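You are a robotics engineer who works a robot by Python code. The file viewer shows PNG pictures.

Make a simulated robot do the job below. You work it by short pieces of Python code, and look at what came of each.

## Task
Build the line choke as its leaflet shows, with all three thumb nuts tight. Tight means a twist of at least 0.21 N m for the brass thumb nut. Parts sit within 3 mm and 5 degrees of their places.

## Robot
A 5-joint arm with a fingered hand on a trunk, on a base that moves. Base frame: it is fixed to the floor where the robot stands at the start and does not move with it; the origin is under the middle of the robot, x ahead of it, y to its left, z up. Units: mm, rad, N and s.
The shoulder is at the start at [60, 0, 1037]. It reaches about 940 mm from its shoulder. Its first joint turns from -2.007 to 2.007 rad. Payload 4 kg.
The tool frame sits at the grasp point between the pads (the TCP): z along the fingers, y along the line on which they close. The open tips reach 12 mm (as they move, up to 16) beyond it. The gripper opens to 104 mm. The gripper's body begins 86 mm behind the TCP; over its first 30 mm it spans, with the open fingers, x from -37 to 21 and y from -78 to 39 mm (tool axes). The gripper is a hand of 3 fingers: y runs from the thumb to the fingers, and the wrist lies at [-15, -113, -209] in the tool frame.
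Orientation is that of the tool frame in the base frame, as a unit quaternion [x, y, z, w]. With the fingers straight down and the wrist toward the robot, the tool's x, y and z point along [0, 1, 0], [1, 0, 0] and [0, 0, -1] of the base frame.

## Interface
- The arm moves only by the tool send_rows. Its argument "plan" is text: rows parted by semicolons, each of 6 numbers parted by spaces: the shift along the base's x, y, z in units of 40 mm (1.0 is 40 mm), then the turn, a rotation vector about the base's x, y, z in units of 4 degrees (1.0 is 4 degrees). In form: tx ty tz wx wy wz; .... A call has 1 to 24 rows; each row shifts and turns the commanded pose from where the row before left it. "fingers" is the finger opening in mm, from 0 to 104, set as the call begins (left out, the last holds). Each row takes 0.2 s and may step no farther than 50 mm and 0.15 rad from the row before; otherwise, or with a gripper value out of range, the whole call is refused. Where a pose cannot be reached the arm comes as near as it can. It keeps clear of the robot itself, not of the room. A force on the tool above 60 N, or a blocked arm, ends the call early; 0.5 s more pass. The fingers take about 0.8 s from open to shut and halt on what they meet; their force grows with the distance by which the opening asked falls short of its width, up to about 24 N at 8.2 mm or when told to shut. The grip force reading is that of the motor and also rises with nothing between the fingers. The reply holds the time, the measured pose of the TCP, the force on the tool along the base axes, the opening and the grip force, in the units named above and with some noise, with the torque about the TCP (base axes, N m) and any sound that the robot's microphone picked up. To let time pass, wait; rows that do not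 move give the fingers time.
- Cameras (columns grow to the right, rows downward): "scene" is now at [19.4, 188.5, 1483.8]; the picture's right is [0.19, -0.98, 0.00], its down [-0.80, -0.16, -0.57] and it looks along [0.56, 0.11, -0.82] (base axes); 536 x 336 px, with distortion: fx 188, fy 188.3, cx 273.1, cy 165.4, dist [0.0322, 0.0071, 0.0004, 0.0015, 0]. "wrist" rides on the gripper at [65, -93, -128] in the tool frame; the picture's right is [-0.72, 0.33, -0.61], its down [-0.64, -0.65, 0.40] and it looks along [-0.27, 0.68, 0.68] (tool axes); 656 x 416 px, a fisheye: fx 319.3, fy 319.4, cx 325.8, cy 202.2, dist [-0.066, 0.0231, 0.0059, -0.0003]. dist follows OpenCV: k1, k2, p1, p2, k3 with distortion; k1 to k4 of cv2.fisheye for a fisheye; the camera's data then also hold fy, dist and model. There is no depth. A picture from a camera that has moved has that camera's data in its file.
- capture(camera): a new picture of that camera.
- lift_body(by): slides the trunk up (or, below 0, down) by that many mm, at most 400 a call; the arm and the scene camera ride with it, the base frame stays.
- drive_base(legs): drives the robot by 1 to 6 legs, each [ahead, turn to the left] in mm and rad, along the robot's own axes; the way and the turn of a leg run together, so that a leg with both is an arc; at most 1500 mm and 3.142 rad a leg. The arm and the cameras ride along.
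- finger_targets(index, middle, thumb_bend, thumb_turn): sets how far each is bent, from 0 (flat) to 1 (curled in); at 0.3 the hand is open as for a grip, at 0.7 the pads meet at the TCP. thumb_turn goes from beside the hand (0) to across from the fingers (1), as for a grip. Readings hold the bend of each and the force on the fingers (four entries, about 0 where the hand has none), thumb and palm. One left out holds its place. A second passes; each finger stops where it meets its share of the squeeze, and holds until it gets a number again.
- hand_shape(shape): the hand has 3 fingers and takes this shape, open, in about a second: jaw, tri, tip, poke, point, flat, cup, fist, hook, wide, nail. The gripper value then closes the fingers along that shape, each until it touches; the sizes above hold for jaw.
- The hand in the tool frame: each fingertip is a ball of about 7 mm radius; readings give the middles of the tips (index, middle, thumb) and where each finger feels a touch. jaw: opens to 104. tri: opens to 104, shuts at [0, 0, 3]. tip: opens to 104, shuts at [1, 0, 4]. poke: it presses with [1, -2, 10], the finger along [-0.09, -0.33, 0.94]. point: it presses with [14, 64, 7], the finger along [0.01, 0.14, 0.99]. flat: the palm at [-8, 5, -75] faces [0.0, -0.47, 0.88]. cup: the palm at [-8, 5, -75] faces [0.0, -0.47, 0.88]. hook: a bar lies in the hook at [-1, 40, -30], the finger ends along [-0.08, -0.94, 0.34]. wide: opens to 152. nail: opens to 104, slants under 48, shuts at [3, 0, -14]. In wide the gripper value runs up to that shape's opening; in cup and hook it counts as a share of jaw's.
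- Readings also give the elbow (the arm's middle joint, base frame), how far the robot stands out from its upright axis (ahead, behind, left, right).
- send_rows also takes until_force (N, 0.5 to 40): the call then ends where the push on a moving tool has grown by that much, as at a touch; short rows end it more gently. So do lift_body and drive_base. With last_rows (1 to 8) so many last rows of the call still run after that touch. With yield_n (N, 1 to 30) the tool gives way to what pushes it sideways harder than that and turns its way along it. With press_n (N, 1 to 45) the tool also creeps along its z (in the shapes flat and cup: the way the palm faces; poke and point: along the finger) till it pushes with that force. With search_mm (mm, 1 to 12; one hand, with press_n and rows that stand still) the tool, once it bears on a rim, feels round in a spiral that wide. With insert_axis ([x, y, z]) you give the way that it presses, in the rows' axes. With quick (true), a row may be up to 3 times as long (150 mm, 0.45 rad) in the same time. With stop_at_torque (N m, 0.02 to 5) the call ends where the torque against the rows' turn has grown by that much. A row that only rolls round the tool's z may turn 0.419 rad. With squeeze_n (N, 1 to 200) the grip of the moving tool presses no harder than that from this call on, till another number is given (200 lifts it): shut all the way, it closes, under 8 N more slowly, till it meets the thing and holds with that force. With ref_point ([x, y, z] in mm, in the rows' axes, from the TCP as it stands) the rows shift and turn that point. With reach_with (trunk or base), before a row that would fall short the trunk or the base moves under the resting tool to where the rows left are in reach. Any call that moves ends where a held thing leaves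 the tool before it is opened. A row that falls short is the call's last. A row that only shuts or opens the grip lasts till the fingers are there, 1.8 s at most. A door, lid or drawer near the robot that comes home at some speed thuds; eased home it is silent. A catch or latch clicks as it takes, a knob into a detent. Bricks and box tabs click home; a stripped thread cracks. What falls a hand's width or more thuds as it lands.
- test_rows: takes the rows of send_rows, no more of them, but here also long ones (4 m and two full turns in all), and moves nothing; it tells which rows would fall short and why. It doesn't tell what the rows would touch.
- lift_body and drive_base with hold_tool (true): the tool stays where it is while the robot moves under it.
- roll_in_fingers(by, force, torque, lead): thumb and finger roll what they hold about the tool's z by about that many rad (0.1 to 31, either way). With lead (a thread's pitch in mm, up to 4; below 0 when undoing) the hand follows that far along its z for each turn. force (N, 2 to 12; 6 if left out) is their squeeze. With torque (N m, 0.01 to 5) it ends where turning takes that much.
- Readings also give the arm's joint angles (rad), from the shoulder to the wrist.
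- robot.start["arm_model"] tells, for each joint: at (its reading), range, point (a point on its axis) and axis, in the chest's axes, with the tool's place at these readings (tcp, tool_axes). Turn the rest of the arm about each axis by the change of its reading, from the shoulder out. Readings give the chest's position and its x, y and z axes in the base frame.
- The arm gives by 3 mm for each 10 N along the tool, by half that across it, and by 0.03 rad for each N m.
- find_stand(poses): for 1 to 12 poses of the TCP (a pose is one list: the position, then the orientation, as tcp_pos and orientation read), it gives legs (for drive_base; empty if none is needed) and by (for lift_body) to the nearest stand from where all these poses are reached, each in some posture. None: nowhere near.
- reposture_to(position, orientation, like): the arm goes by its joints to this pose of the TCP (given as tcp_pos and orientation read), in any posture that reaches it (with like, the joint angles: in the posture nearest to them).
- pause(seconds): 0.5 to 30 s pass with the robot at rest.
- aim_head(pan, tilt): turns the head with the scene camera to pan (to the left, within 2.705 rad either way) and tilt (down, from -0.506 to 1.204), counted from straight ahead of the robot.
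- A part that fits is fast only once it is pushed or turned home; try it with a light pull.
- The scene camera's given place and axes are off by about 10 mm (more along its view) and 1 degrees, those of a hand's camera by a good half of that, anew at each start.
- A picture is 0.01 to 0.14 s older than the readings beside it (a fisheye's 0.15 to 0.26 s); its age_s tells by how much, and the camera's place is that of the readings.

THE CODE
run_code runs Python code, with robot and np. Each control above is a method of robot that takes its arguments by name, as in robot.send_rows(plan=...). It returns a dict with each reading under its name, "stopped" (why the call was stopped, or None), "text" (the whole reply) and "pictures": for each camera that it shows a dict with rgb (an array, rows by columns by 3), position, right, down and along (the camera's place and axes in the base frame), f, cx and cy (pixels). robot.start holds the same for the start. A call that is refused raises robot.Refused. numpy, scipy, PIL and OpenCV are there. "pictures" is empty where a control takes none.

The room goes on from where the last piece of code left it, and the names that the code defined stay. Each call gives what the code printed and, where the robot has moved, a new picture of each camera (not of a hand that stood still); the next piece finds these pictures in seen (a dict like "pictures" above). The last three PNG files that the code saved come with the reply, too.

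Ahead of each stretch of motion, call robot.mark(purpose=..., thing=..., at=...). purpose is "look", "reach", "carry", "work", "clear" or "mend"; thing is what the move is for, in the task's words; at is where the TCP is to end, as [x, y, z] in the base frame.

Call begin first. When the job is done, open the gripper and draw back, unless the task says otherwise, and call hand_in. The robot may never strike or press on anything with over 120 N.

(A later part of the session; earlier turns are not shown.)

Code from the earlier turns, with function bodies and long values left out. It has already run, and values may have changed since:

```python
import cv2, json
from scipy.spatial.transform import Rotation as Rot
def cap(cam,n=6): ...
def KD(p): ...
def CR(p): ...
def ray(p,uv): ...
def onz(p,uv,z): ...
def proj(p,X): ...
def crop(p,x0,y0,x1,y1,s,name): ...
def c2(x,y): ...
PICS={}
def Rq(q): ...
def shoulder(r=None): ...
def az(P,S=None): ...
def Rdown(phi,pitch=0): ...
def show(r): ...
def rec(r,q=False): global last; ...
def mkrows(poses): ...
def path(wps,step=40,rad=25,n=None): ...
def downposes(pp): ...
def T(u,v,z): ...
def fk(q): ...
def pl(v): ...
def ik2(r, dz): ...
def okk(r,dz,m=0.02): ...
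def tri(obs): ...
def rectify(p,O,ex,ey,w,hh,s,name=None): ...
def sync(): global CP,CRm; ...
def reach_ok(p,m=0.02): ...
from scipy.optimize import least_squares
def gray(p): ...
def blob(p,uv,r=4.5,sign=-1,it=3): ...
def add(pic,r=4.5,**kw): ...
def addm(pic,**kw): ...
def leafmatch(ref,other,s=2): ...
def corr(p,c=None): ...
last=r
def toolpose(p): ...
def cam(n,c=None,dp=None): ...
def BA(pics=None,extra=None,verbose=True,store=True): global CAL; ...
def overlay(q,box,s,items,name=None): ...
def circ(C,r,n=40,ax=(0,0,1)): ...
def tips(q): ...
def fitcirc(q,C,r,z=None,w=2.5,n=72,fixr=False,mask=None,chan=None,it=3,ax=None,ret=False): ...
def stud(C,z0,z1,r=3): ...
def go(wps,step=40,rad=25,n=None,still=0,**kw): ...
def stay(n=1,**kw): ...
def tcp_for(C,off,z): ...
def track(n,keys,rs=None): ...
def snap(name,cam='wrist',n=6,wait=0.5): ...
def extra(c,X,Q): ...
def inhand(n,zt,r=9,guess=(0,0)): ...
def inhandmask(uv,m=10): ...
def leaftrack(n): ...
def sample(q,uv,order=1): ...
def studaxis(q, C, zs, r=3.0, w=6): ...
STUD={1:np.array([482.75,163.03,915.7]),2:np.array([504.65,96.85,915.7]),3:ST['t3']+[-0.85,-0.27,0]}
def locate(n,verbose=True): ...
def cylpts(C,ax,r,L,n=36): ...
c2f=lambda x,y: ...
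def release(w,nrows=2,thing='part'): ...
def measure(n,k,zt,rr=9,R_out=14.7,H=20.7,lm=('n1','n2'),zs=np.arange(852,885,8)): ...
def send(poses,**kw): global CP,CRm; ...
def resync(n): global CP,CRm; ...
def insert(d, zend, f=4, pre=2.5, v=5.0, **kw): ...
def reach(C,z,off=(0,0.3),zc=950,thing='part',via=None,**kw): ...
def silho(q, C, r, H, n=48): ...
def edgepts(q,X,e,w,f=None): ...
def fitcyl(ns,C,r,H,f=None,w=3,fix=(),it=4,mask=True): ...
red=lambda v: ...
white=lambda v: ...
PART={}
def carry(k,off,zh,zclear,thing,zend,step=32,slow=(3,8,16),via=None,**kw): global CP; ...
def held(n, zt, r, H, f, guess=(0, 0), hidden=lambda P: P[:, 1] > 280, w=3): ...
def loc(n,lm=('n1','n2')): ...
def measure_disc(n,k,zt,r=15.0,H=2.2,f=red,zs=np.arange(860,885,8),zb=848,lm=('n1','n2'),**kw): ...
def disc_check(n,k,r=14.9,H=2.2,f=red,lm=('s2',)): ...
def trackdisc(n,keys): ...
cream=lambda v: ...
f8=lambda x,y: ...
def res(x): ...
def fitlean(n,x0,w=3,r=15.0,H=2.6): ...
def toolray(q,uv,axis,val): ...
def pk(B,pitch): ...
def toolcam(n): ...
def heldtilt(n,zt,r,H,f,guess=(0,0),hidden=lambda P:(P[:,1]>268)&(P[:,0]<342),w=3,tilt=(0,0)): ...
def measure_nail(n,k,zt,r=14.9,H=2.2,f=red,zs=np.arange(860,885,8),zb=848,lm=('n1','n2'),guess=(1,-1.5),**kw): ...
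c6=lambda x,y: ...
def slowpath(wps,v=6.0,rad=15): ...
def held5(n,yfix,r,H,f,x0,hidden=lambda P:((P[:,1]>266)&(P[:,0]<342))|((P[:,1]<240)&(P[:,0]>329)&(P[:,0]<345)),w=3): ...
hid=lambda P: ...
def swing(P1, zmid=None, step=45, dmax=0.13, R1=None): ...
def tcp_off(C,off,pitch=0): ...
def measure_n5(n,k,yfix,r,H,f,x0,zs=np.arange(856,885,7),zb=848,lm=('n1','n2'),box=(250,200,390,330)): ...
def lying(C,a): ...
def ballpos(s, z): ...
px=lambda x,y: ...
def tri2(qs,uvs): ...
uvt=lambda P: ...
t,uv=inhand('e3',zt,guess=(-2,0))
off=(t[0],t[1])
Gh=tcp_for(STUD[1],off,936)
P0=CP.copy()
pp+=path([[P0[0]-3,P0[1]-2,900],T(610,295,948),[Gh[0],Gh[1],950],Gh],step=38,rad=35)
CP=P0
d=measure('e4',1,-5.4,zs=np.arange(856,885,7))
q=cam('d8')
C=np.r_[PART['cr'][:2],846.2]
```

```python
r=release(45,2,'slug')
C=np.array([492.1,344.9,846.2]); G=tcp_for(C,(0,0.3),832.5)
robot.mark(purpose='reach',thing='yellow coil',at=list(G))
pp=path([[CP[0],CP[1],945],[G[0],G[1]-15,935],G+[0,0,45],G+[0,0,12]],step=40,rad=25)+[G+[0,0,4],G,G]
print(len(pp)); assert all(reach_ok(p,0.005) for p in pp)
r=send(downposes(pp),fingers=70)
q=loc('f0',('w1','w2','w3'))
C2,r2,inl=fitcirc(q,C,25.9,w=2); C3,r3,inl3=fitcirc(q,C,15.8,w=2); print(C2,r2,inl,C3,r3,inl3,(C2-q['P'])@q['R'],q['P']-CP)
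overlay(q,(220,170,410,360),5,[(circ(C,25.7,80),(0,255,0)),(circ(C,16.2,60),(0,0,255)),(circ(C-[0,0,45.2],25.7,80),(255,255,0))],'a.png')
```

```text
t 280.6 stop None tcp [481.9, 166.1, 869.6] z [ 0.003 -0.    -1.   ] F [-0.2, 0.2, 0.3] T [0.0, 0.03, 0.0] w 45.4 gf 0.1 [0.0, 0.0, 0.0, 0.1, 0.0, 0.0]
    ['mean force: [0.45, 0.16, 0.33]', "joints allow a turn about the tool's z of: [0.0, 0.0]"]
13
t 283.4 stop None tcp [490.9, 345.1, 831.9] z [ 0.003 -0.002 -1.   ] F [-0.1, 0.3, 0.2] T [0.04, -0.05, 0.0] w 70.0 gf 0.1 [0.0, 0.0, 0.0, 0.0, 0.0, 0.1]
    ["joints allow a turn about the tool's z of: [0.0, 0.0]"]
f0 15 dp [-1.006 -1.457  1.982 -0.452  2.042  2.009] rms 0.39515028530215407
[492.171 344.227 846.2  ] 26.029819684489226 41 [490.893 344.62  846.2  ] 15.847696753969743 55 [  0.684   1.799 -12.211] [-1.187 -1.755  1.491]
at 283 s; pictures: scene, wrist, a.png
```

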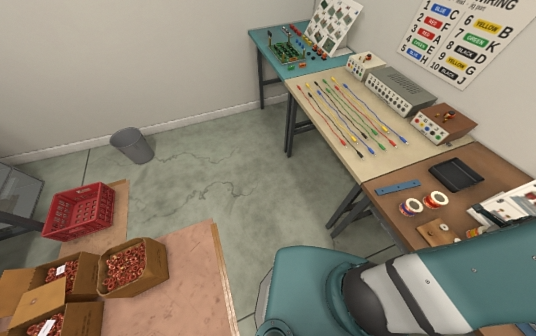

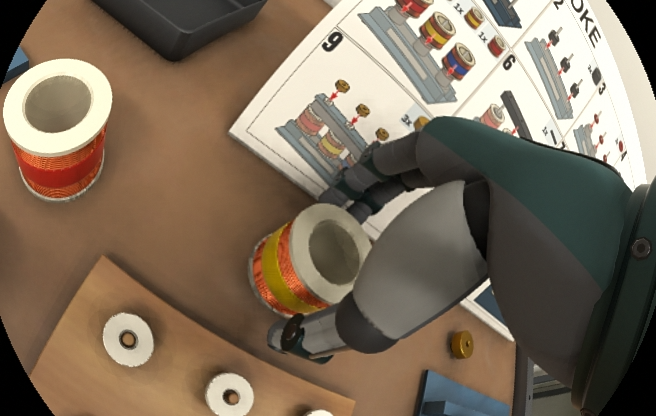

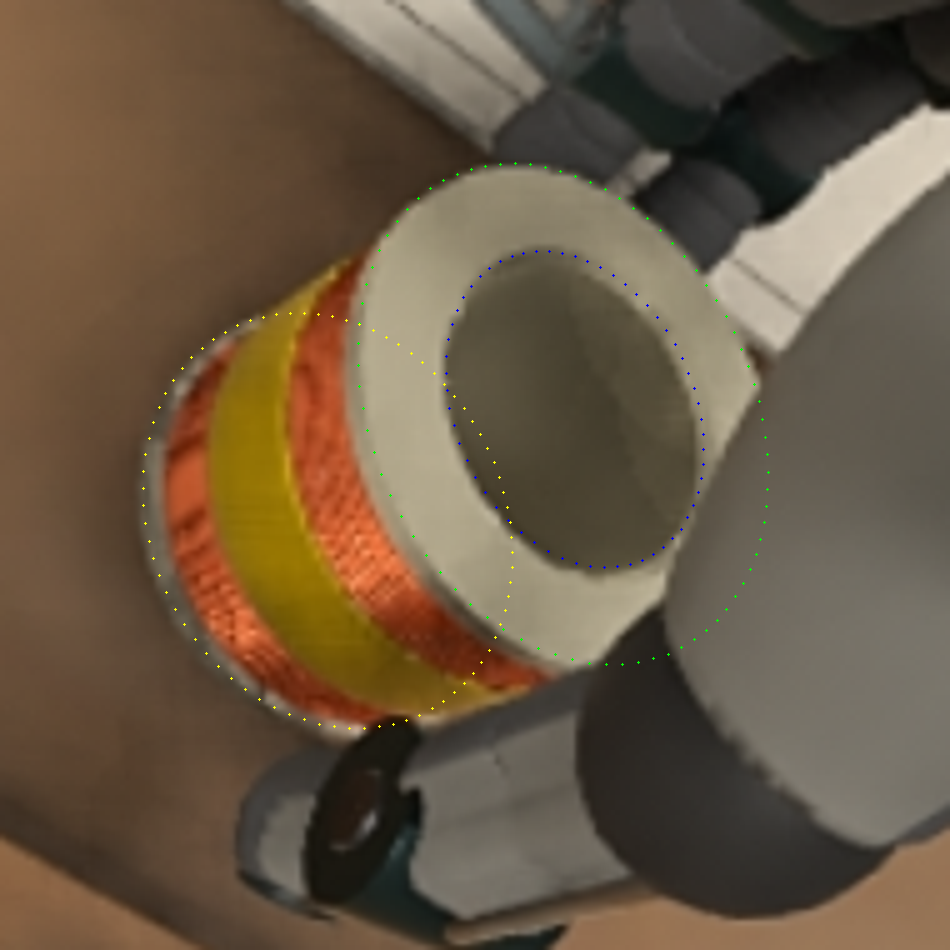

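```python
r=stay(2,fingers=0,squeeze_n=18)
print(last['fingertips'])
q=loc('f1',('w1','w2'))
C2,r2,inl=fitcirc(q,C,25.9,w=2); C3,r3,inl3=fitcirc(q,C,15.8,w=2); print(C2,r2,inl,C3,r3,inl3,(C2-q['P'])@q['R'],q['P']-CP)
overlay(q,(220,170,410,360),5,[(circ(C2,25.7,80),(0,255,0)),(circ(C2,16.2,60),(0,0,255)),(circ(C2-[0,0,45.2],25.7,80),(255,255,0))],'a.png')
```

```text
t 285.2 stop None tcp [490.9, 344.9, 831.7] z [ 0.002 -0.001 -1.   ] F [0.8, 0.1, -0.5] T [-0.01, -0.01, 0.0] w 43.4 gf 17.8 [7.5, 8.6, 0.0, 0.0, 15.9, 0.0]
    ['mean force: [0.24, -0.21, -0.05]', 'touch: [[8.1, 23.9, 4.3], [-7.5, 23.5, 4.0], [1.5, -25.6, 2.7]]', "joints allow a turn about the tool's z of: [0.0, 0.0]"]
[[9.0, 28.7, 3.8], [-9.2, 28.2, 3.8], [0.1, -30.2, 2.5]]
f1 15 dp [-0.989 -1.517  1.218 -0.845  1.98   1.893] rms 0.3771762896584505
[490.421 343.644 846.2  ] 26.059546263268434 36 [489.232 344.058 846.2  ] 15.82302354036692 48 [  0.736   0.034 -13.235] [-1.228 -1.932  0.467]
at 285 s; pictures: scene, wrist, a.png
```

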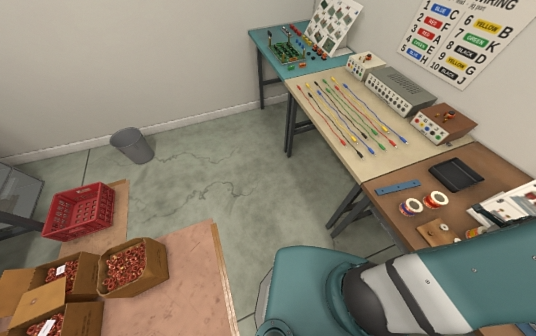

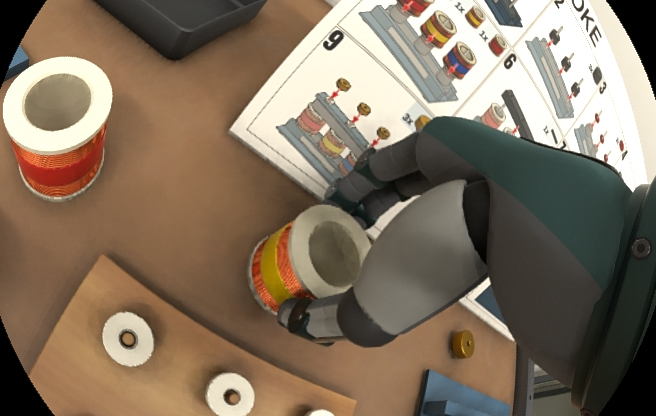

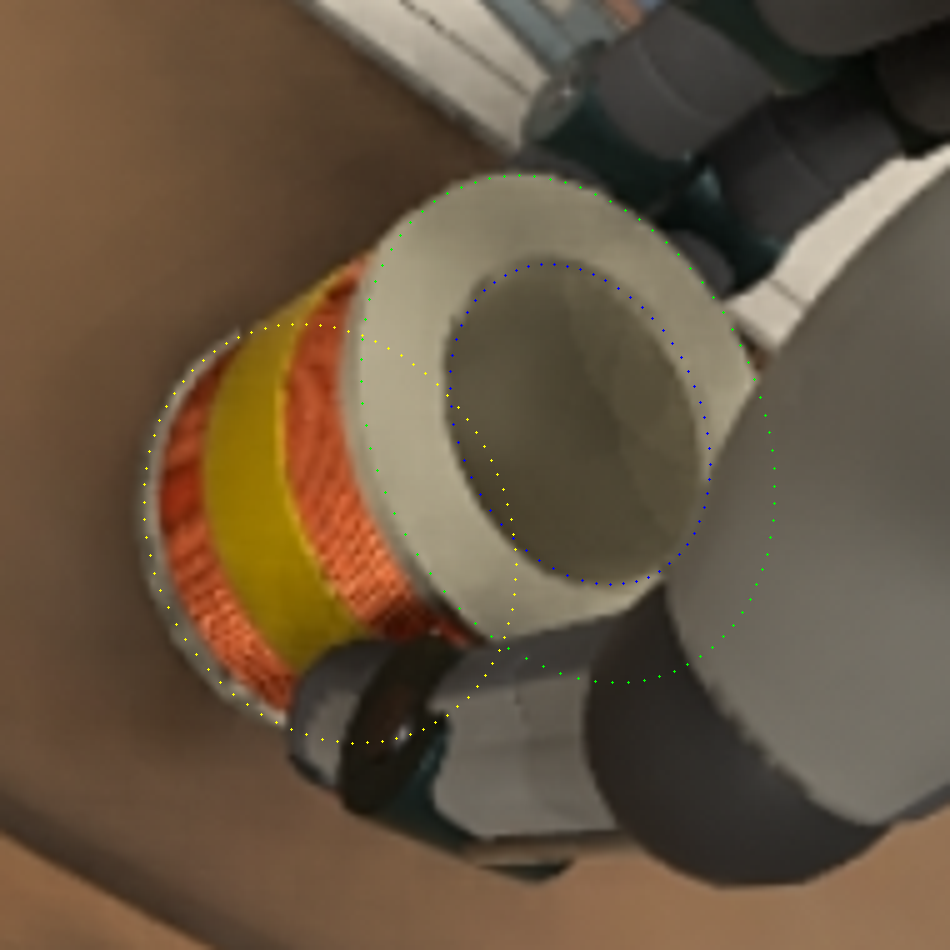

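```python
def heldcoil(n,zt,x0=(0.5,-0.3,0,0),r=25.7,H=45.2,w=2.5):
    qt=toolcam(n); x=np.array([x0[0],-x0[1],x0[2],x0[3]],float); th=np.linspace(0,2*np.pi,96,endpoint=False)
    thumb=np.array([[272,300],[295,292],[335,293],[352,282],[378,232],[420,200],[420,360],[272,360]],np.float32)
    def geo(x):
        M=Rot.from_rotvec([x[2],x[3],0]).as_matrix(); g=np.array([x[0],x[1],-3.5]); return M,g+M[:,2]*(-zt+3.5)
    for it in range(5):
        M,Ct=geo(x); e=np.c_[np.cos(th),np.sin(th),0*th]@M.T; X=Ct+r*e
        f=((qt['position']-X)*e).sum(1); near=f>0; X[near]-=H*M[:,2]
        P,ok=edgepts(qt,X,e,w); ok&=np.array([cv2.pointPolygonTest(thumb,(float(a),float(b)),False)<0 for a,b in proj(qt,X)])&(np.abs(f)>8)
        D=ray(qt,P[ok]); nr=near[ok]
        def res(x):
            M,Ct=geo(x); nn=M[:,2]; C=Ct-nr[:,None]*H*nn
            Y=qt['position']+D*(((C-qt['position'])@nn)/(D@nn))[:,None]
            return np.r_[np.linalg.norm(Y-C,axis=1)-r,x[2]*3,x[3]*3]
        s=least_squares(res,x,loss='soft_l1',f_scale=.15); x=s.x; w=max(1.3,w*.7)
    M,Ct=geo(x); F=np.array([1,-1,-1.])
    return Ct*F,(Ct-H*M[:,2])*F,np.median(np.abs(s.fun)),ok.sum()
ref=heldcoil('f1',-14.2); print(ref)
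def carrycoil(k,thing,off,zb,via=()):
    global CP
    Gh=tcp_for(STUD[k],off,873.6+6+zb)
    robot.mark(purpose='carry',thing=thing,at=[Gh[0],Gh[1],828+zb])
    P0=CP.copy(); pp=[P0+[0,0,s] for s in (2,7,16)]; CP=pp[-1].copy(); zc=915.7+zb+16
    pp+=path([[P0[0],P0[1],zc-20]]+list(via)+[[Gh[0],Gh[1],zc+3],[Gh[0],Gh[1],Gh[2]+8]],step=40,rad=22)+[Gh+[0,0,2],Gh]; CP=P0
    print(len(pp)); assert all(reach_ok(p,0.005) for p in pp)
    return pp
pp=carrycoil(2,'yellow coil',(0.8,-0.3),31,via=[[488,220,966]])
print(np.array(pp))
```

```text
(array([  4.275,  -4.521, -13.832]), array([-0.486,  3.318, 30.428]), np.float64(0.2911706073870306), np.int64(56))
16
[[491.81  344.823 834.5  ]
 [491.81  344.823 839.5  ]
 [491.81  344.823 848.5  ]
 [491.81  344.823 868.409]
 [491.81  344.823 908.227]
 [491.439 332.681 943.583]
 [490.256 293.925 952.201]
 [489.062 254.801 959.504]
 [489.185 215.462 965.337]
 [493.953 175.954 965.893]
 [499.286 136.494 965.798]
 [504.278  99.557 957.749]
 [504.759  96.003 931.873]
 [504.759  96.003 918.6  ]
 [504.759  96.003 912.6  ]
 [504.759  96.003 910.6  ]]
at 285 s; pictures: none, as the robot has not moved
```

```python
r=send(downposes(pp+[pp[-1]]))
print(last['fingertips'],last['touch'])
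q=loc('f2',('n1','n2','w3'))
def coilfit(n,zt,x0=(0.5,-0.3,0,0),w=2.5,show=None):
    qt=toolcam(n); x=np.array([x0[0],-x0[1],x0[2],x0[3]],float); th=np.linspace(0,2*np.pi,96,endpoint=False)
    thumb=np.array([[274,298],[295,292],[335,291],[350,281],[376,230],[420,200],[420,360],[274,360]],np.float32)
    lum=lambda v:v.mean(-1); org=lambda v:v[...,0]-v[...,2]
    feats=[(25.7,0,lum,lambda f:f<-10),(15.8,0.8,lambda v:-lum(v),lambda f:f>-1e9),(25.1,42.2,org,lambda f:f>25)]
    def geo(x):
        M=Rot.from_rotvec([x[2],x[3],0]).as_matrix(); g=np.array([x[0],x[1],-3.5]); return M,g+M[:,2]*(-zt+3.5)
    for it in range(5):
        M,Ct=geo(x); e=np.c_[np.cos(th),np.sin(th),0*th]@M.T; Ds=[];Hs=[];Rs=[];PP=[]
        for r_,h,fn,sel in feats:
            X=Ct+r_*e-h*M[:,2]; f=((qt['position']-X)*e).sum(1)
            ok=sel(f)&np.array([cv2.pointPolygonTest(thumb,(float(a),float(b)),False)<0 for a,b in proj(qt,X)])
            P,ok2=edgepts(qt,X[ok],e[ok],w,fn); PP.append(P[ok2]); Ds.append(ray(qt,P[ok2])); Hs+=[h]*ok2.sum(); Rs+=[r_]*ok2.sum()
        D=np.vstack(Ds); Hs=np.array(Hs); Rs=np.array(Rs)
        def res(x):
            M,Ct=geo(x); nn=M[:,2]; C=Ct-Hs[:,None]*nn
            Y=qt['position']+D*(((C-qt['position'])@nn)/(D@nn))[:,None]
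            return np.r_[np.linalg.norm(Y-C,axis=1)-Rs,x[2]*3,x[3]*3]
        s=least_squares(res,x,loss='soft_l1',f_scale=.15); x=s.x; w=max(1.5,w*.8)
    M,Ct=geo(x); F=np.array([1,-1,-1.])
    return Ct*F,(Ct-45.2*M[:,2])*F,np.median(np.abs(s.fun)),[len(p) for p in PP]
print(coilfit('f1',-14.2)); print(coilfit('f2',-14.2))
print(q['P']-CP,q['P']-last['tcp_pos'])
S=STUD[2][:2]
overlay(q,(200,170,410,360),5,[(circ(np.r_[S,828],14.7),(0,255,0)),(circ(np.r_[S,851.5],14.9),(255,255,0)),(circ(np.r_[S,915.7],3),(255,0,0))],'a.png')
```

```text
t 288.7 stop None tcp [504.7, 95.7, 909.4] z [ 0.004  0.001 -1.   ] F [0.0, 1.0, -2.7] T [-0.01, -0.01, -0.01] w 41.6 gf 17.8 [7.7, 9.1, 0.1, 0.1, 16.5, 0.0]
    ['touch: [[8.6, 23.5, 4.2], [-6.3, 22.9, 3.8], [1.5, -26.6, 2.7]]', "joints allow a turn about the tool's z of: [0.0, 0.0]"]
[[8.9, 28.2, 3.7], [-7.9, 26.9, 3.8], [-0.4, -31.3, 2.5]] [[8.6, 23.5, 4.2], [-6.3, 22.9, 3.8], [1.5, -26.6, 2.7]]
f2 41 dp [-1.264  1.514  1.573  0.943 -0.801  1.563] rms 0.27090195583404936
(array([  1.653,  -0.938, -14.197]), array([ 0.897, -0.5  , 30.995]), np.float64(0.2313169745196202), [27, 75, 26])
(array([  1.915,  -1.738, -14.199]), array([ 2.36 , -1.391, 30.998]), np.float64(0.21520485544321843), [28, 72, 27])
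[-1.457  1.146  0.629] [-1.399  1.449  1.829]
at 289 s; pictures: scene, wrist, a.png
```

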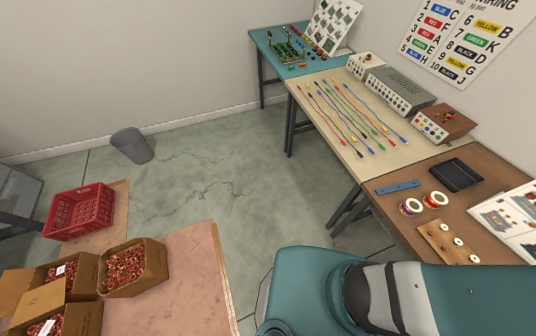

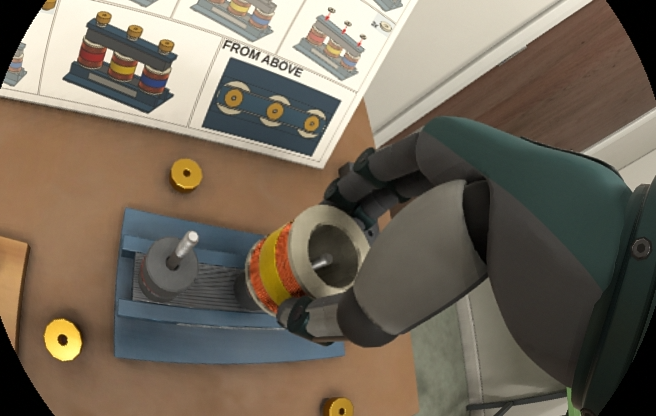

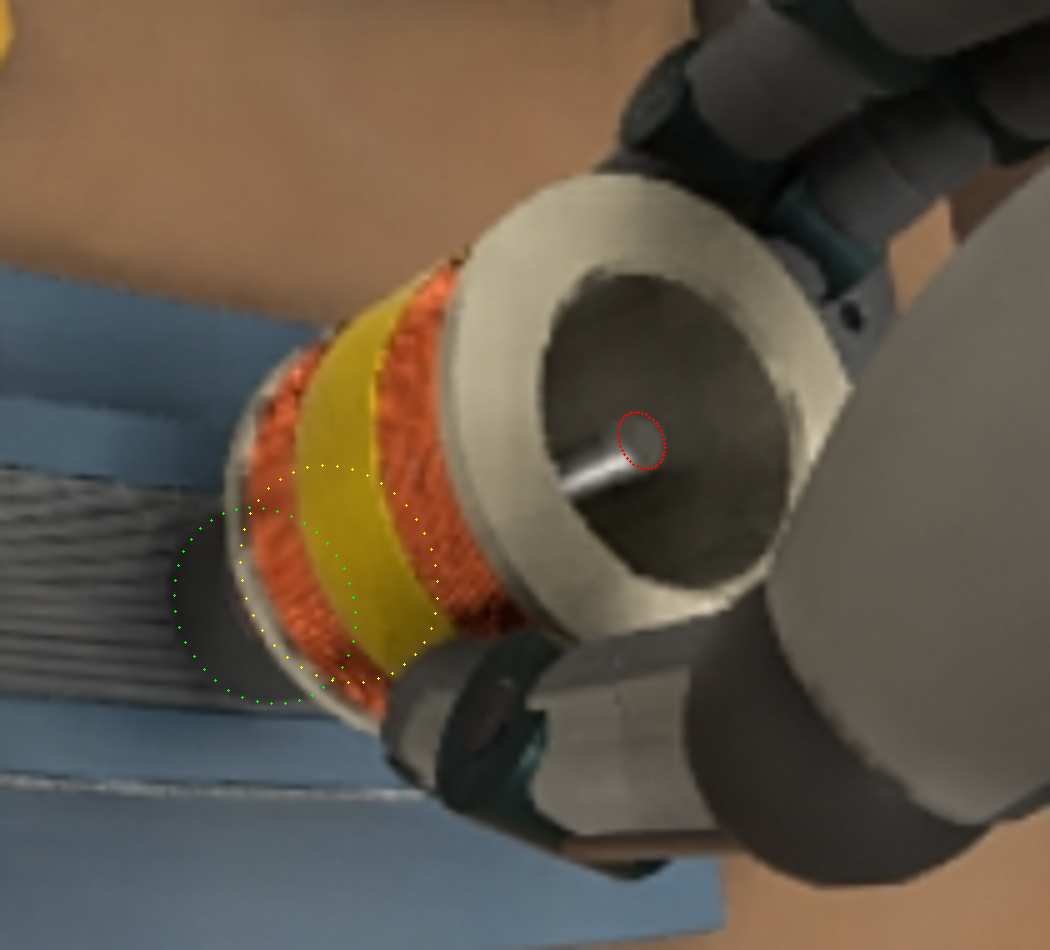

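```python
def coilcorr(n,k,zt,bias=(0.1,-0.2)):
    q=cam(n); ct,cb,m,cnt=coilfit(n,zt); Cb=q['P']+q['R']@(cb-[bias[0],bias[1],0])
    d=np.r_[STUD[k][:2],873.6]-Cb; print('top',ct,'bottom',cb,m,cnt,'to go',d); return d
d=coilcorr('f2',2,-14.2)
r=insert(d,855.5,f=7,pre=2.5,v=5.0)
print(last['touch'])
snap('f3'); crop(PICS['f3'],200,170,410,360,5,'b.png')
```

```text
top [  1.915  -1.738 -14.199] bottom [ 2.36  -1.391 30.998] 0.21520485544321843 [28, 72, 27] to go [ 1.885 -2.796 -6.631]
t 292.1 stop stopped in row 13: the force on the tool changed by as much as was asked; the commanded pose now lies on the row's line, as far along as the tool got tcp [507.9, 93.3, 859.9] z [ 0.003 -0.    -1.   ] F [-1.4, 1.6, 1.3] T [-0.03, 0.02, 0.02] w 41.6 gf 17.8 [7.7, 9.2, 0.1, 0.0, 17.7, 0.0]
    ['touch: [[8.4, 23.0, 3.8], [-6.9, 23.4, 4.4], [1.0, -26.5, 2.9]]', "joints allow a turn about the tool's z of: [0.0, 0.0]", "stopped in row 13: the force on the tool changed by as much as was asked; the commanded pose now lies on the row's line, as far along as the tool got"]
[[8.4, 23.0, 3.8], [-6.9, 23.4, 4.4], [1.0, -26.5, 2.9]]
at 292 s; pictures: scene, wrist, b.png
```

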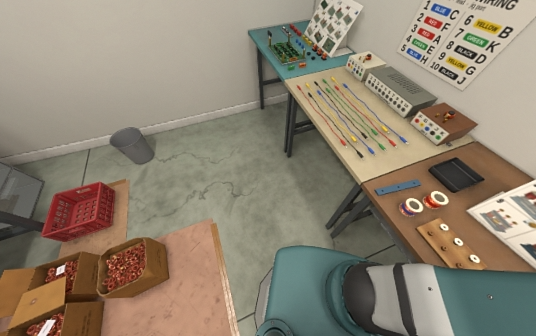

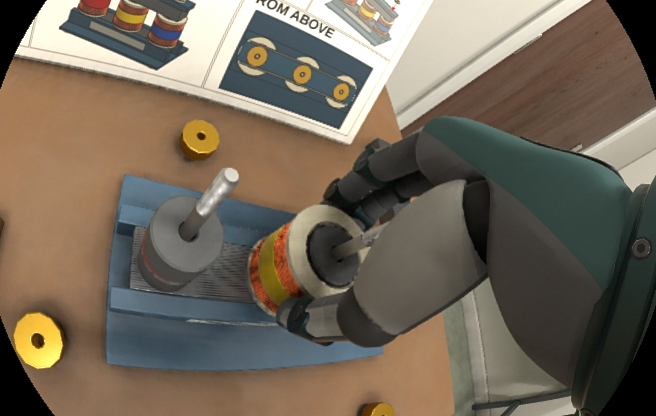

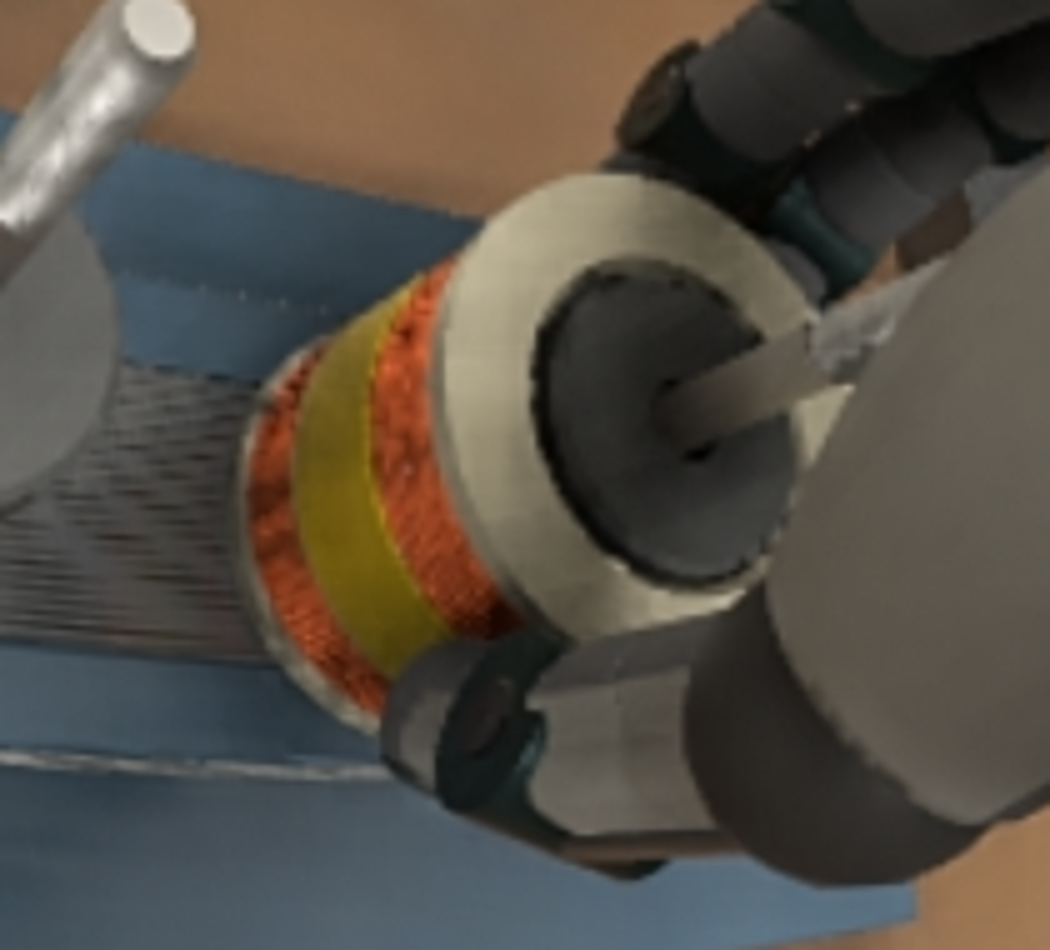

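```python
r=release(68,2,'yellow coil')
C=np.array([417.7,472.7,846.2]); G=tcp_for(C,(0.5,0),832.5)
robot.mark(purpose='reach',thing='red coil',at=list(G))
pp=path([[CP[0],CP[1],945],[490,200,948],[G[0]+10,G[1]-25,930],G+[0,0,45],G+[0,0,12]],step=44,rad=25)+[G+[0,0,4],G,G]
print(len(pp)); assert all(reach_ok(p,0.005) for p in pp)
r=send(downposes(pp))
q=loc('f4',('w1','w2','w3'))
zt=last['tcp_pos'][2]-846.2
print(coilfit('f4',zt),q['P']-CP)
overlay(q,(220,170,410,360),5,[(circ(C,25.7,80),(0,255,0)),(circ(C,16.2,60),(0,0,255)),(circ(C-[0,0,45.2],25.7,80),(255,255,0))],'a.png')
```

```text
t 293.5 stop None tcp [506.5, 92.1, 857.1] z [ 0.003 -0.    -1.   ] F [-1.2, -0.1, 0.0] T [-0.01, -0.01, 0.02] w 68.1 gf 0.0 [0.0, 0.0, 0.0, 0.0, 0.1, 0.1]
    ['mean force: [0.11, 0.4, 0.17]', "joints allow a turn about the tool's z of: [0.0, 0.0]"]
17
t 297.1 stop None tcp [418.0, 471.6, 831.0] z [ 0.003  0.001 -1.   ] F [0.1, 0.1, -0.2] T [0.04, -0.02, 0.01] w 68.0 gf 0.0 [0.1, 0.1, 0.0, 0.0, 0.1, 0.1]
    ["joints allow a turn about the tool's z of: [0.0, 0.0]"]
f4 5 dp [ 0.183 -0.484  0.919 -0.978 -0.965 -0.263] rms 0.25552336181169105
(array([  2.639,  -0.266, -15.197]), array([ 1.982,  0.216, 29.996]), np.float64(0.14493591746000511), [28, 83, 26]) [ 0.174 -0.535 -1.335]
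at 297 s; pictures: scene, wrist, a.png
```

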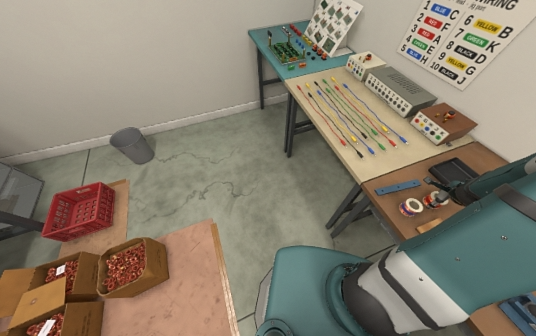

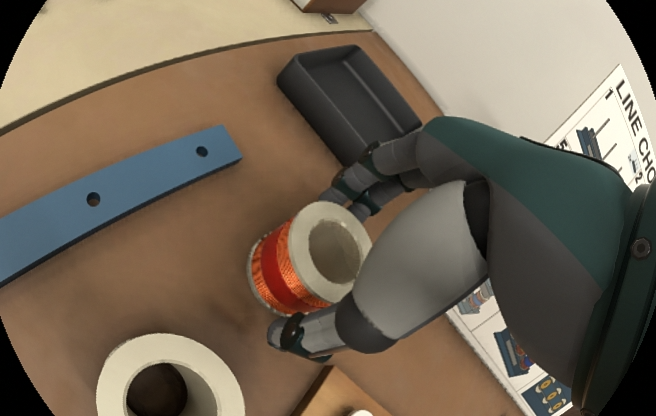

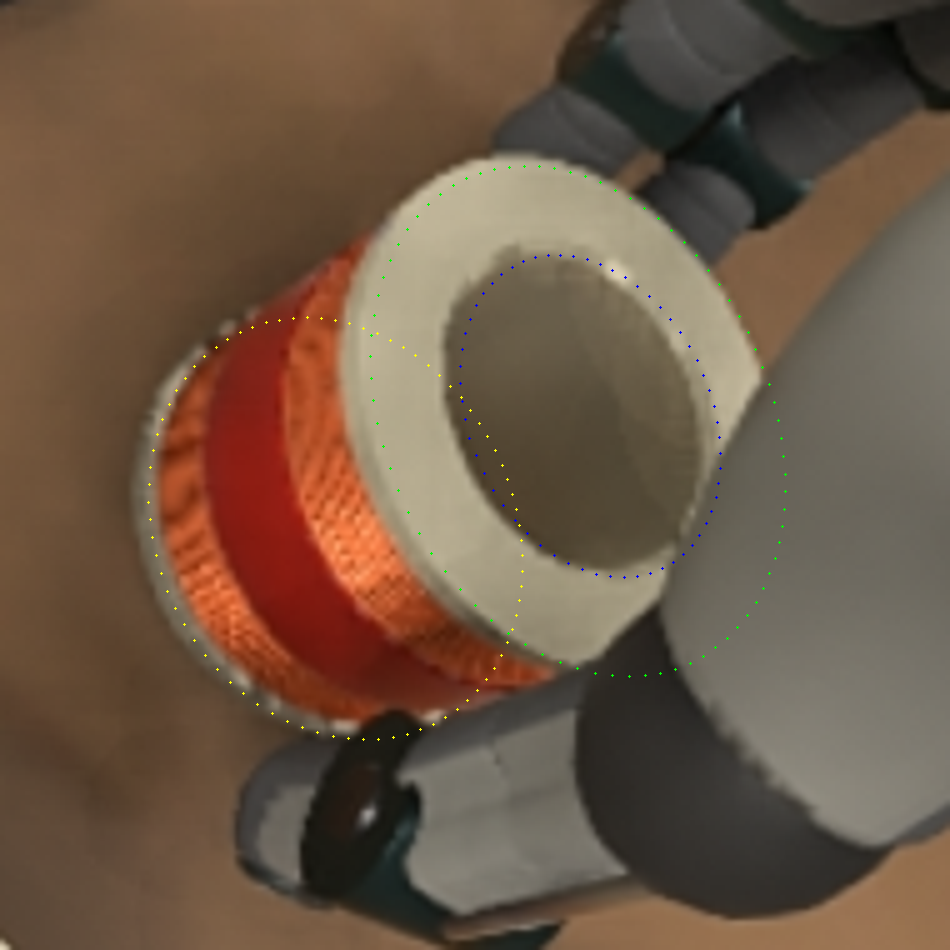

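```python
r=stay(2,fingers=0,squeeze_n=18)
assert last['gripper_force']>12 and 38<last['width']<48
zb=last['tcp_pos'][2]-801; zt=zb-45.2
snap('f5',wait=0.3); ct,cb,m,cnt=coilfit('f5',zt); print(ct,cb)
pp=carrycoil(1,'red coil',(cb[0]+0.5,cb[1]-0.5),zb+1,via=[[470,260,964]])
r=send(downposes(pp+[pp[-1]]))
q=loc('f6',('n1','n2','w3','w2'))
d=coilcorr('f6',1,zt)
S=STUD[1][:2]
overlay(q,(200,170,410,360),5,[(circ(np.r_[S,828],14.7),(0,255,0)),(circ(np.r_[S,915.7],3),(255,0,0))],'a.png')
```

```text
t 298.9 stop None tcp [418.4, 471.8, 831.0] z [ 0.002 -0.001 -1.   ] F [0.3, 0.1, -0.4] T [0.02, 0.01, -0.06] w 42.2 gf 17.8 [8.5, 7.9, 0.0, 0.0, 16.5, 0.0]
    ['mean force: [0.42, 0.09, -0.05]', 'touch: [[8.0, 23.8, 4.0], [-8.5, 22.1, 4.7], [1.1, -25.7, 2.8]]', "joints allow a turn about the tool's z of: [0.0, 0.0]"]
[  2.301  -0.295 -15.197] [ 2.058  0.441 29.996]
18
t 302.7 stop None tcp [482.6, 160.3, 910.1] z [ 0.003 -0.003 -1.   ] F [-0.2, 0.0, -2.0] T [-0.05, 0.0, -0.01] w 40.6 gf 17.9 [8.5, 9.3, 0.0, 0.1, 16.5, 0.1]
    ['touch: [[7.7, 24.2, 4.5], [-7.3, 22.2, 3.5], [1.0, -26.2, 2.8]]', "joints allow a turn about the tool's z of: [0.0, 0.0]"]
f6 77 dp [ 0.394 -0.383 -0.093 -0.532 -1.114  0.535] rms 0.29625900076555634
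top [  3.105  -1.268 -15.196] bottom [ 2.46  -0.669 29.995] 0.15337189375739246 [27, 82, 27] to go [-0.03   1.305 -6.591]
at 303 s; pictures: scene, wrist, a.png
```

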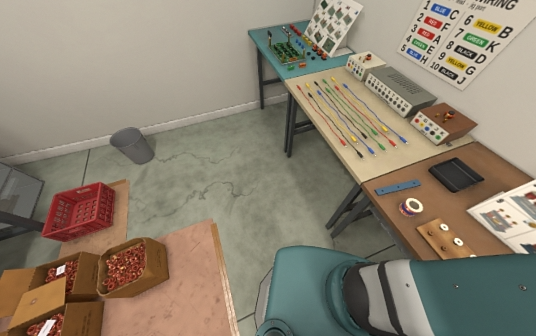

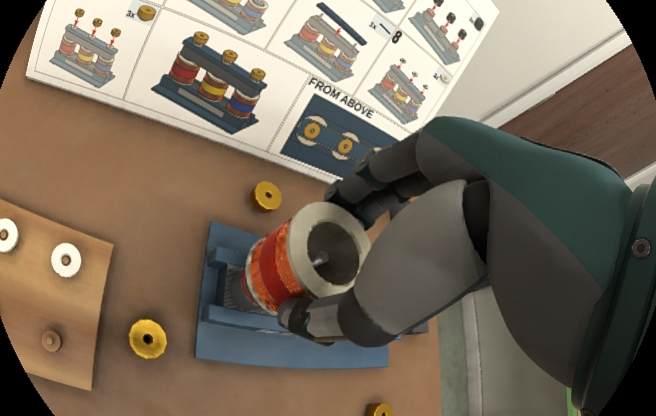

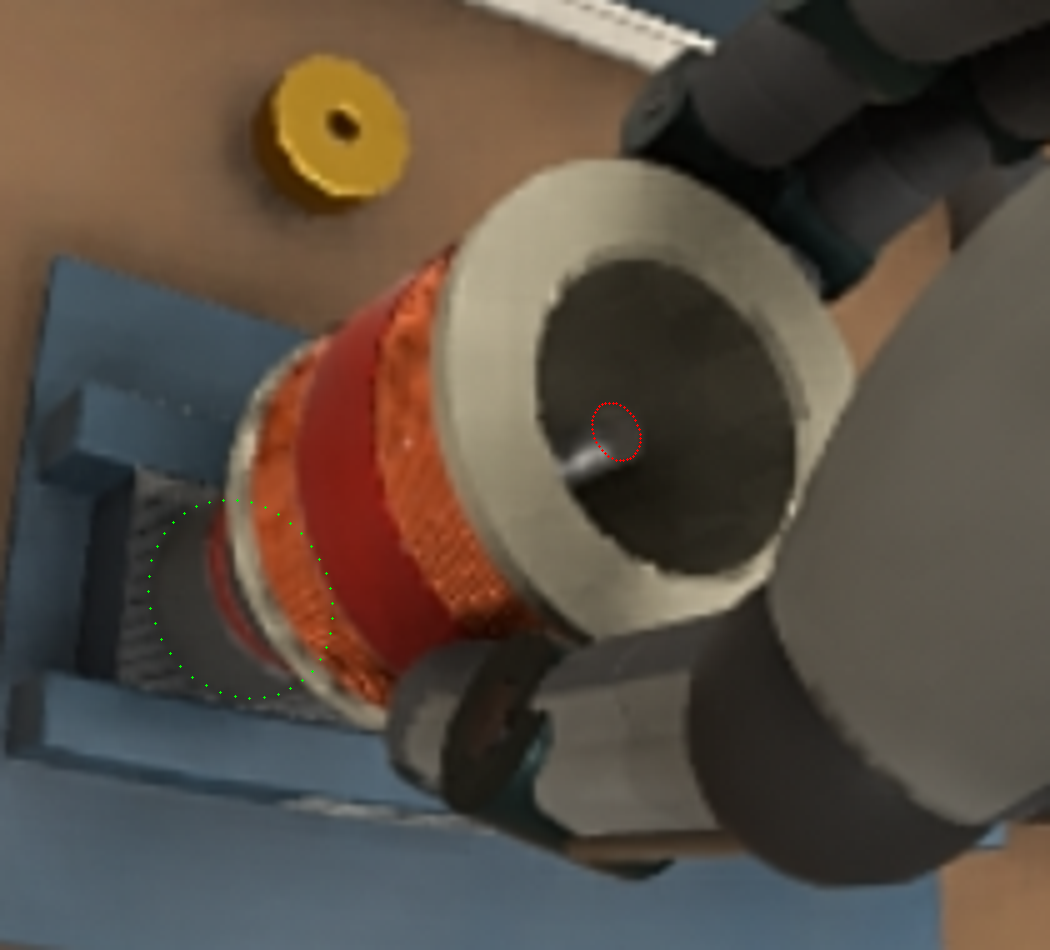

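```python
r=insert(d,855.0,f=7,pre=2.5,v=5.0)
print(last['touch'])
snap('f7'); crop(PICS['f7'],200,170,410,360,4,'b.png')
```

```text
t 306.1 stop stopped in row 13: the force on the tool changed by as much as was asked; the commanded pose now lies on the row's line, as far along as the tool got tcp [481.8, 161.4, 857.9] z [ 0.003 -0.003 -1.   ] F [-0.6, -0.7, 0.3] T [0.01, -0.05, 0.01] w 40.6 gf 18.2 [8.8, 8.8, 0.1, 0.1, 16.7, 0.1]
    ['touch: [[7.6, 24.2, 3.9], [-6.7, 22.1, 3.3], [0.5, -25.3, 3.2]]', "joints allow a turn about the tool's z of: [0.0, 0.0]", "stopped in row 13: the force on the tool changed by as much as was asked; the commanded pose now lies on the row's line, as far along as the tool got"]
[[7.6, 24.2, 3.9], [-6.7, 22.1, 3.3], [0.5, -25.3, 3.2]]
at 306 s; pictures: scene, wrist, b.png
```

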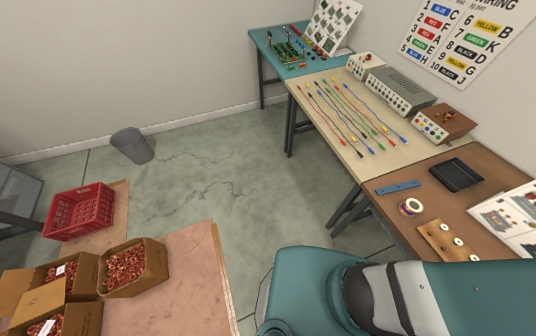

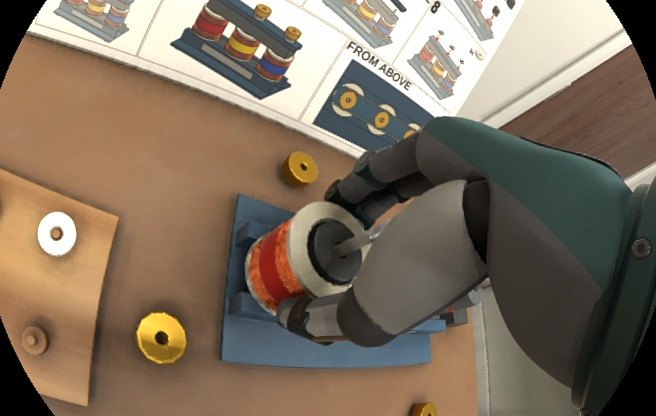

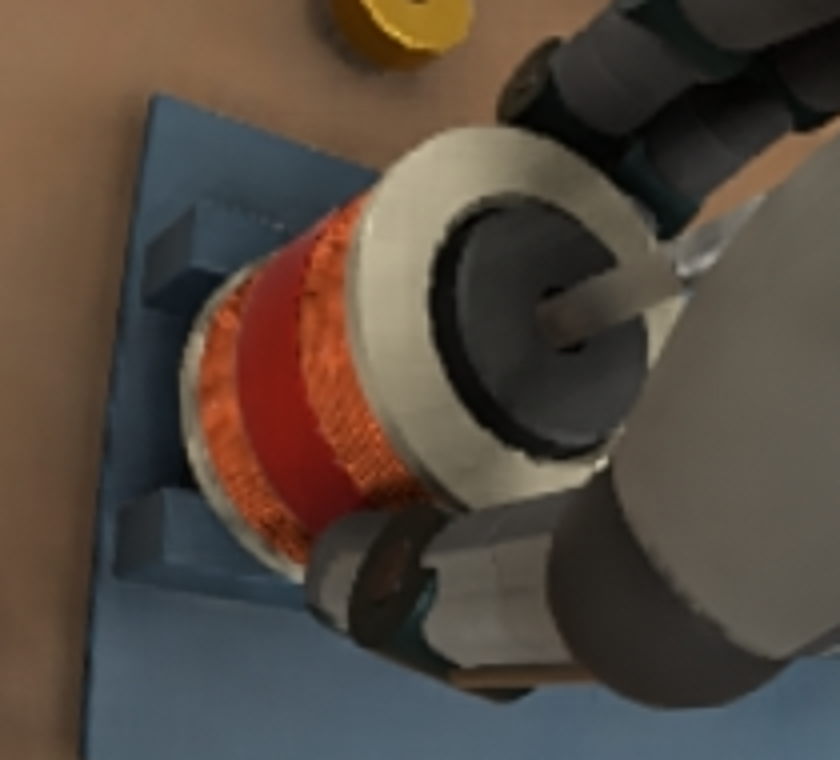

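```python
q=cam('f4'); C2,r2,inl=fitcirc(q,np.array([318.,449,846.2]),25.8,w=3); print(C2,r2,inl)
r=release(68,2,'red coil')
C=np.array([317.9,449.3,846.2]); G=tcp_for(C,(0,0),832.8)
robot.mark(purpose='reach',thing='blue coil',at=list(G))
pp=path([[CP[0],CP[1],942],[420,320,945],[G[0]+14,G[1]-18,925],G+[0,0,45],G+[0,0,12]],step=42,rad=25)+[G+[0,0,4],G,G]
print(len(pp),[round(np.hypot(*(p-shoulder())[:2])) for p in pp]); assert all(reach_ok(p,0.005) for p in pp)
r=send(downposes(pp))
q=loc('f8',('w1','w2','w3'))
zt=last['tcp_pos'][2]-846.2
print(coilfit('f8',zt),q['P']-CP)
overlay(q,(220,170,410,360),4,[(circ(C,25.7,80),(0,255,0)),(circ(C,16.2,60),(0,0,255)),(circ(C-[0,0,45.2],25.7,80),(255,255,0))],'a.png')
```

```text
[317.733 450.056 846.2  ] 25.938546727402844 37
t 307.2 stop None tcp [482.6, 160.6, 857.3] z [ 0.003 -0.003 -1.   ] F [0.9, 1.3, -0.1] T [0.0, 0.0, -0.04] w 70.3 gf 0.0 [0.0, 0.0, 0.0, 0.0, 0.0, 0.0]
    ['mean force: [0.23, -0.36, 0.25]', "joints allow a turn about the tool's z of: [0.0, 0.0]"]
16 [483, 483, 472, 458, 446, 439, 429, 417, 409, 405, 404, 404, 404, 404, 404, 404]
t 310.5 stop None tcp [317.2, 450.0, 832.4] z [-0.002  0.005 -1.   ] F [-0.3, 1.1, -0.3] T [-0.03, -0.02, 0.04] w 70.0 gf 0.0 [0.0, 0.0, 0.0, 0.1, 0.0, 0.0]
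    ["joints allow a turn about the tool's z of: [0.0, 0.0]"]
f8 2 dp [-0.552 -1.257 -0.064  0.498  0.239 -1.217] rms 0.8567827880347787
(array([  0.515,  -0.84 , -13.795]), array([-0.559, -0.743, 31.392]), np.float64(0.2606103930722625), [27, 73, 25]) [-1.352 -0.513 -1.033]
at 311 s; pictures: scene, wrist, a.png
```

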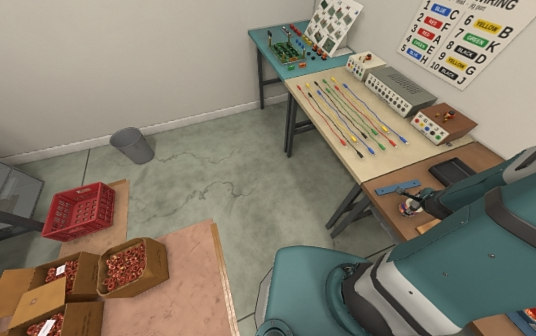

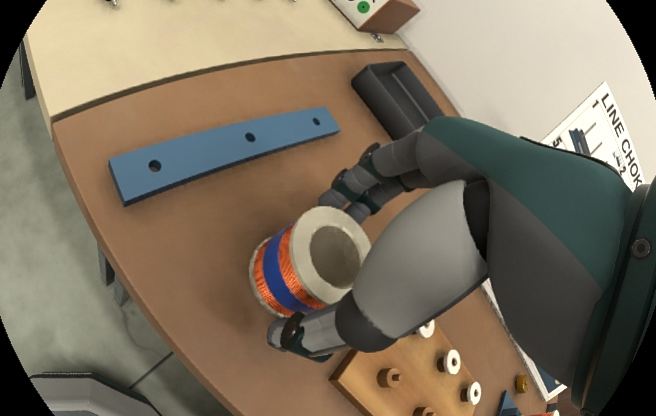

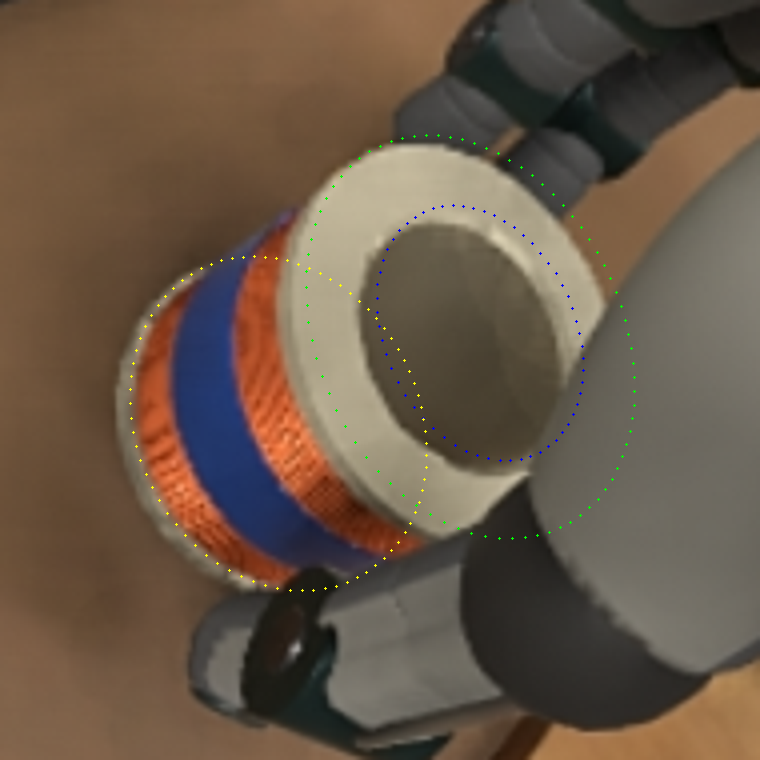

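```python
r=stay(2,fingers=0,squeeze_n=18)
assert last['gripper_force']>12 and 38<last['width']<48
zb=last['tcp_pos'][2]-801; zt=zb-45.2
snap('f9',wait=0.3); ct,cb,m,cnt=coilfit('f9',zt); print(ct,cb)
pp=carrycoil(3,'blue coil',(cb[0]+0.5,cb[1]-0.7),zb+0.5,via=[[445,270,966]])
r=send(downposes(pp+[pp[-1]]))
q=loc('g0',('n1','n2','n3'))
d=coilcorr('g0',3,zt)
S=STUD[3][:2]
overlay(q,(200,170,410,360),5,[(circ(np.r_[S,828],14.7),(0,255,0)),(circ(np.r_[S,915.7],3),(255,0,0))],'a.png')
```

```text
t 312.6 stop None tcp [317.2, 449.9, 832.3] z [-0.002  0.005 -1.   ] F [-0.3, 0.4, 0.5] T [-0.03, -0.03, -0.08] w 41.4 gf 18.0 [8.4, 8.7, 0.0, 0.0, 17.1, 0.0]
    ['mean force: [0.25, 0.11, 0.02]', 'touch: [[7.5, 22.5, 4.1], [-8.0, 23.0, 3.8], [0.1, -26.2, 2.6]]', "joints allow a turn about the tool's z of: [0.0, 0.0]"]
[ -0.498  -1.266 -13.897] [-1.131 -0.705 31.295]
22
t 317.4 stop None tcp [528.7, 30.9, 909.0] z [ 0.003 -0.    -1.   ] F [-0.5, -0.6, -1.7] T [-0.02, -0.02, 0.01] w 40.5 gf 18.2 [8.1, 9.4, 0.0, 0.0, 17.1, 0.1]
    ['touch: [[7.5, 22.0, 3.7], [-7.8, 23.0, 3.9], [-0.7, -25.8, 3.2]]', "joints allow a turn about the tool's z of: [0.0, 0.0]"]
g0 21 dp [-1.049  0.476 -0.052  0.248  0.419  0.899] rms 0.35100817567991793
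top [ -0.815  -1.864 -13.897] bottom [-1.438 -1.259 31.295] 0.1366473408727149 [24, 65, 25] to go [ 0.443  0.366 -4.713]
at 317 s; pictures: scene, wrist, a.png
```

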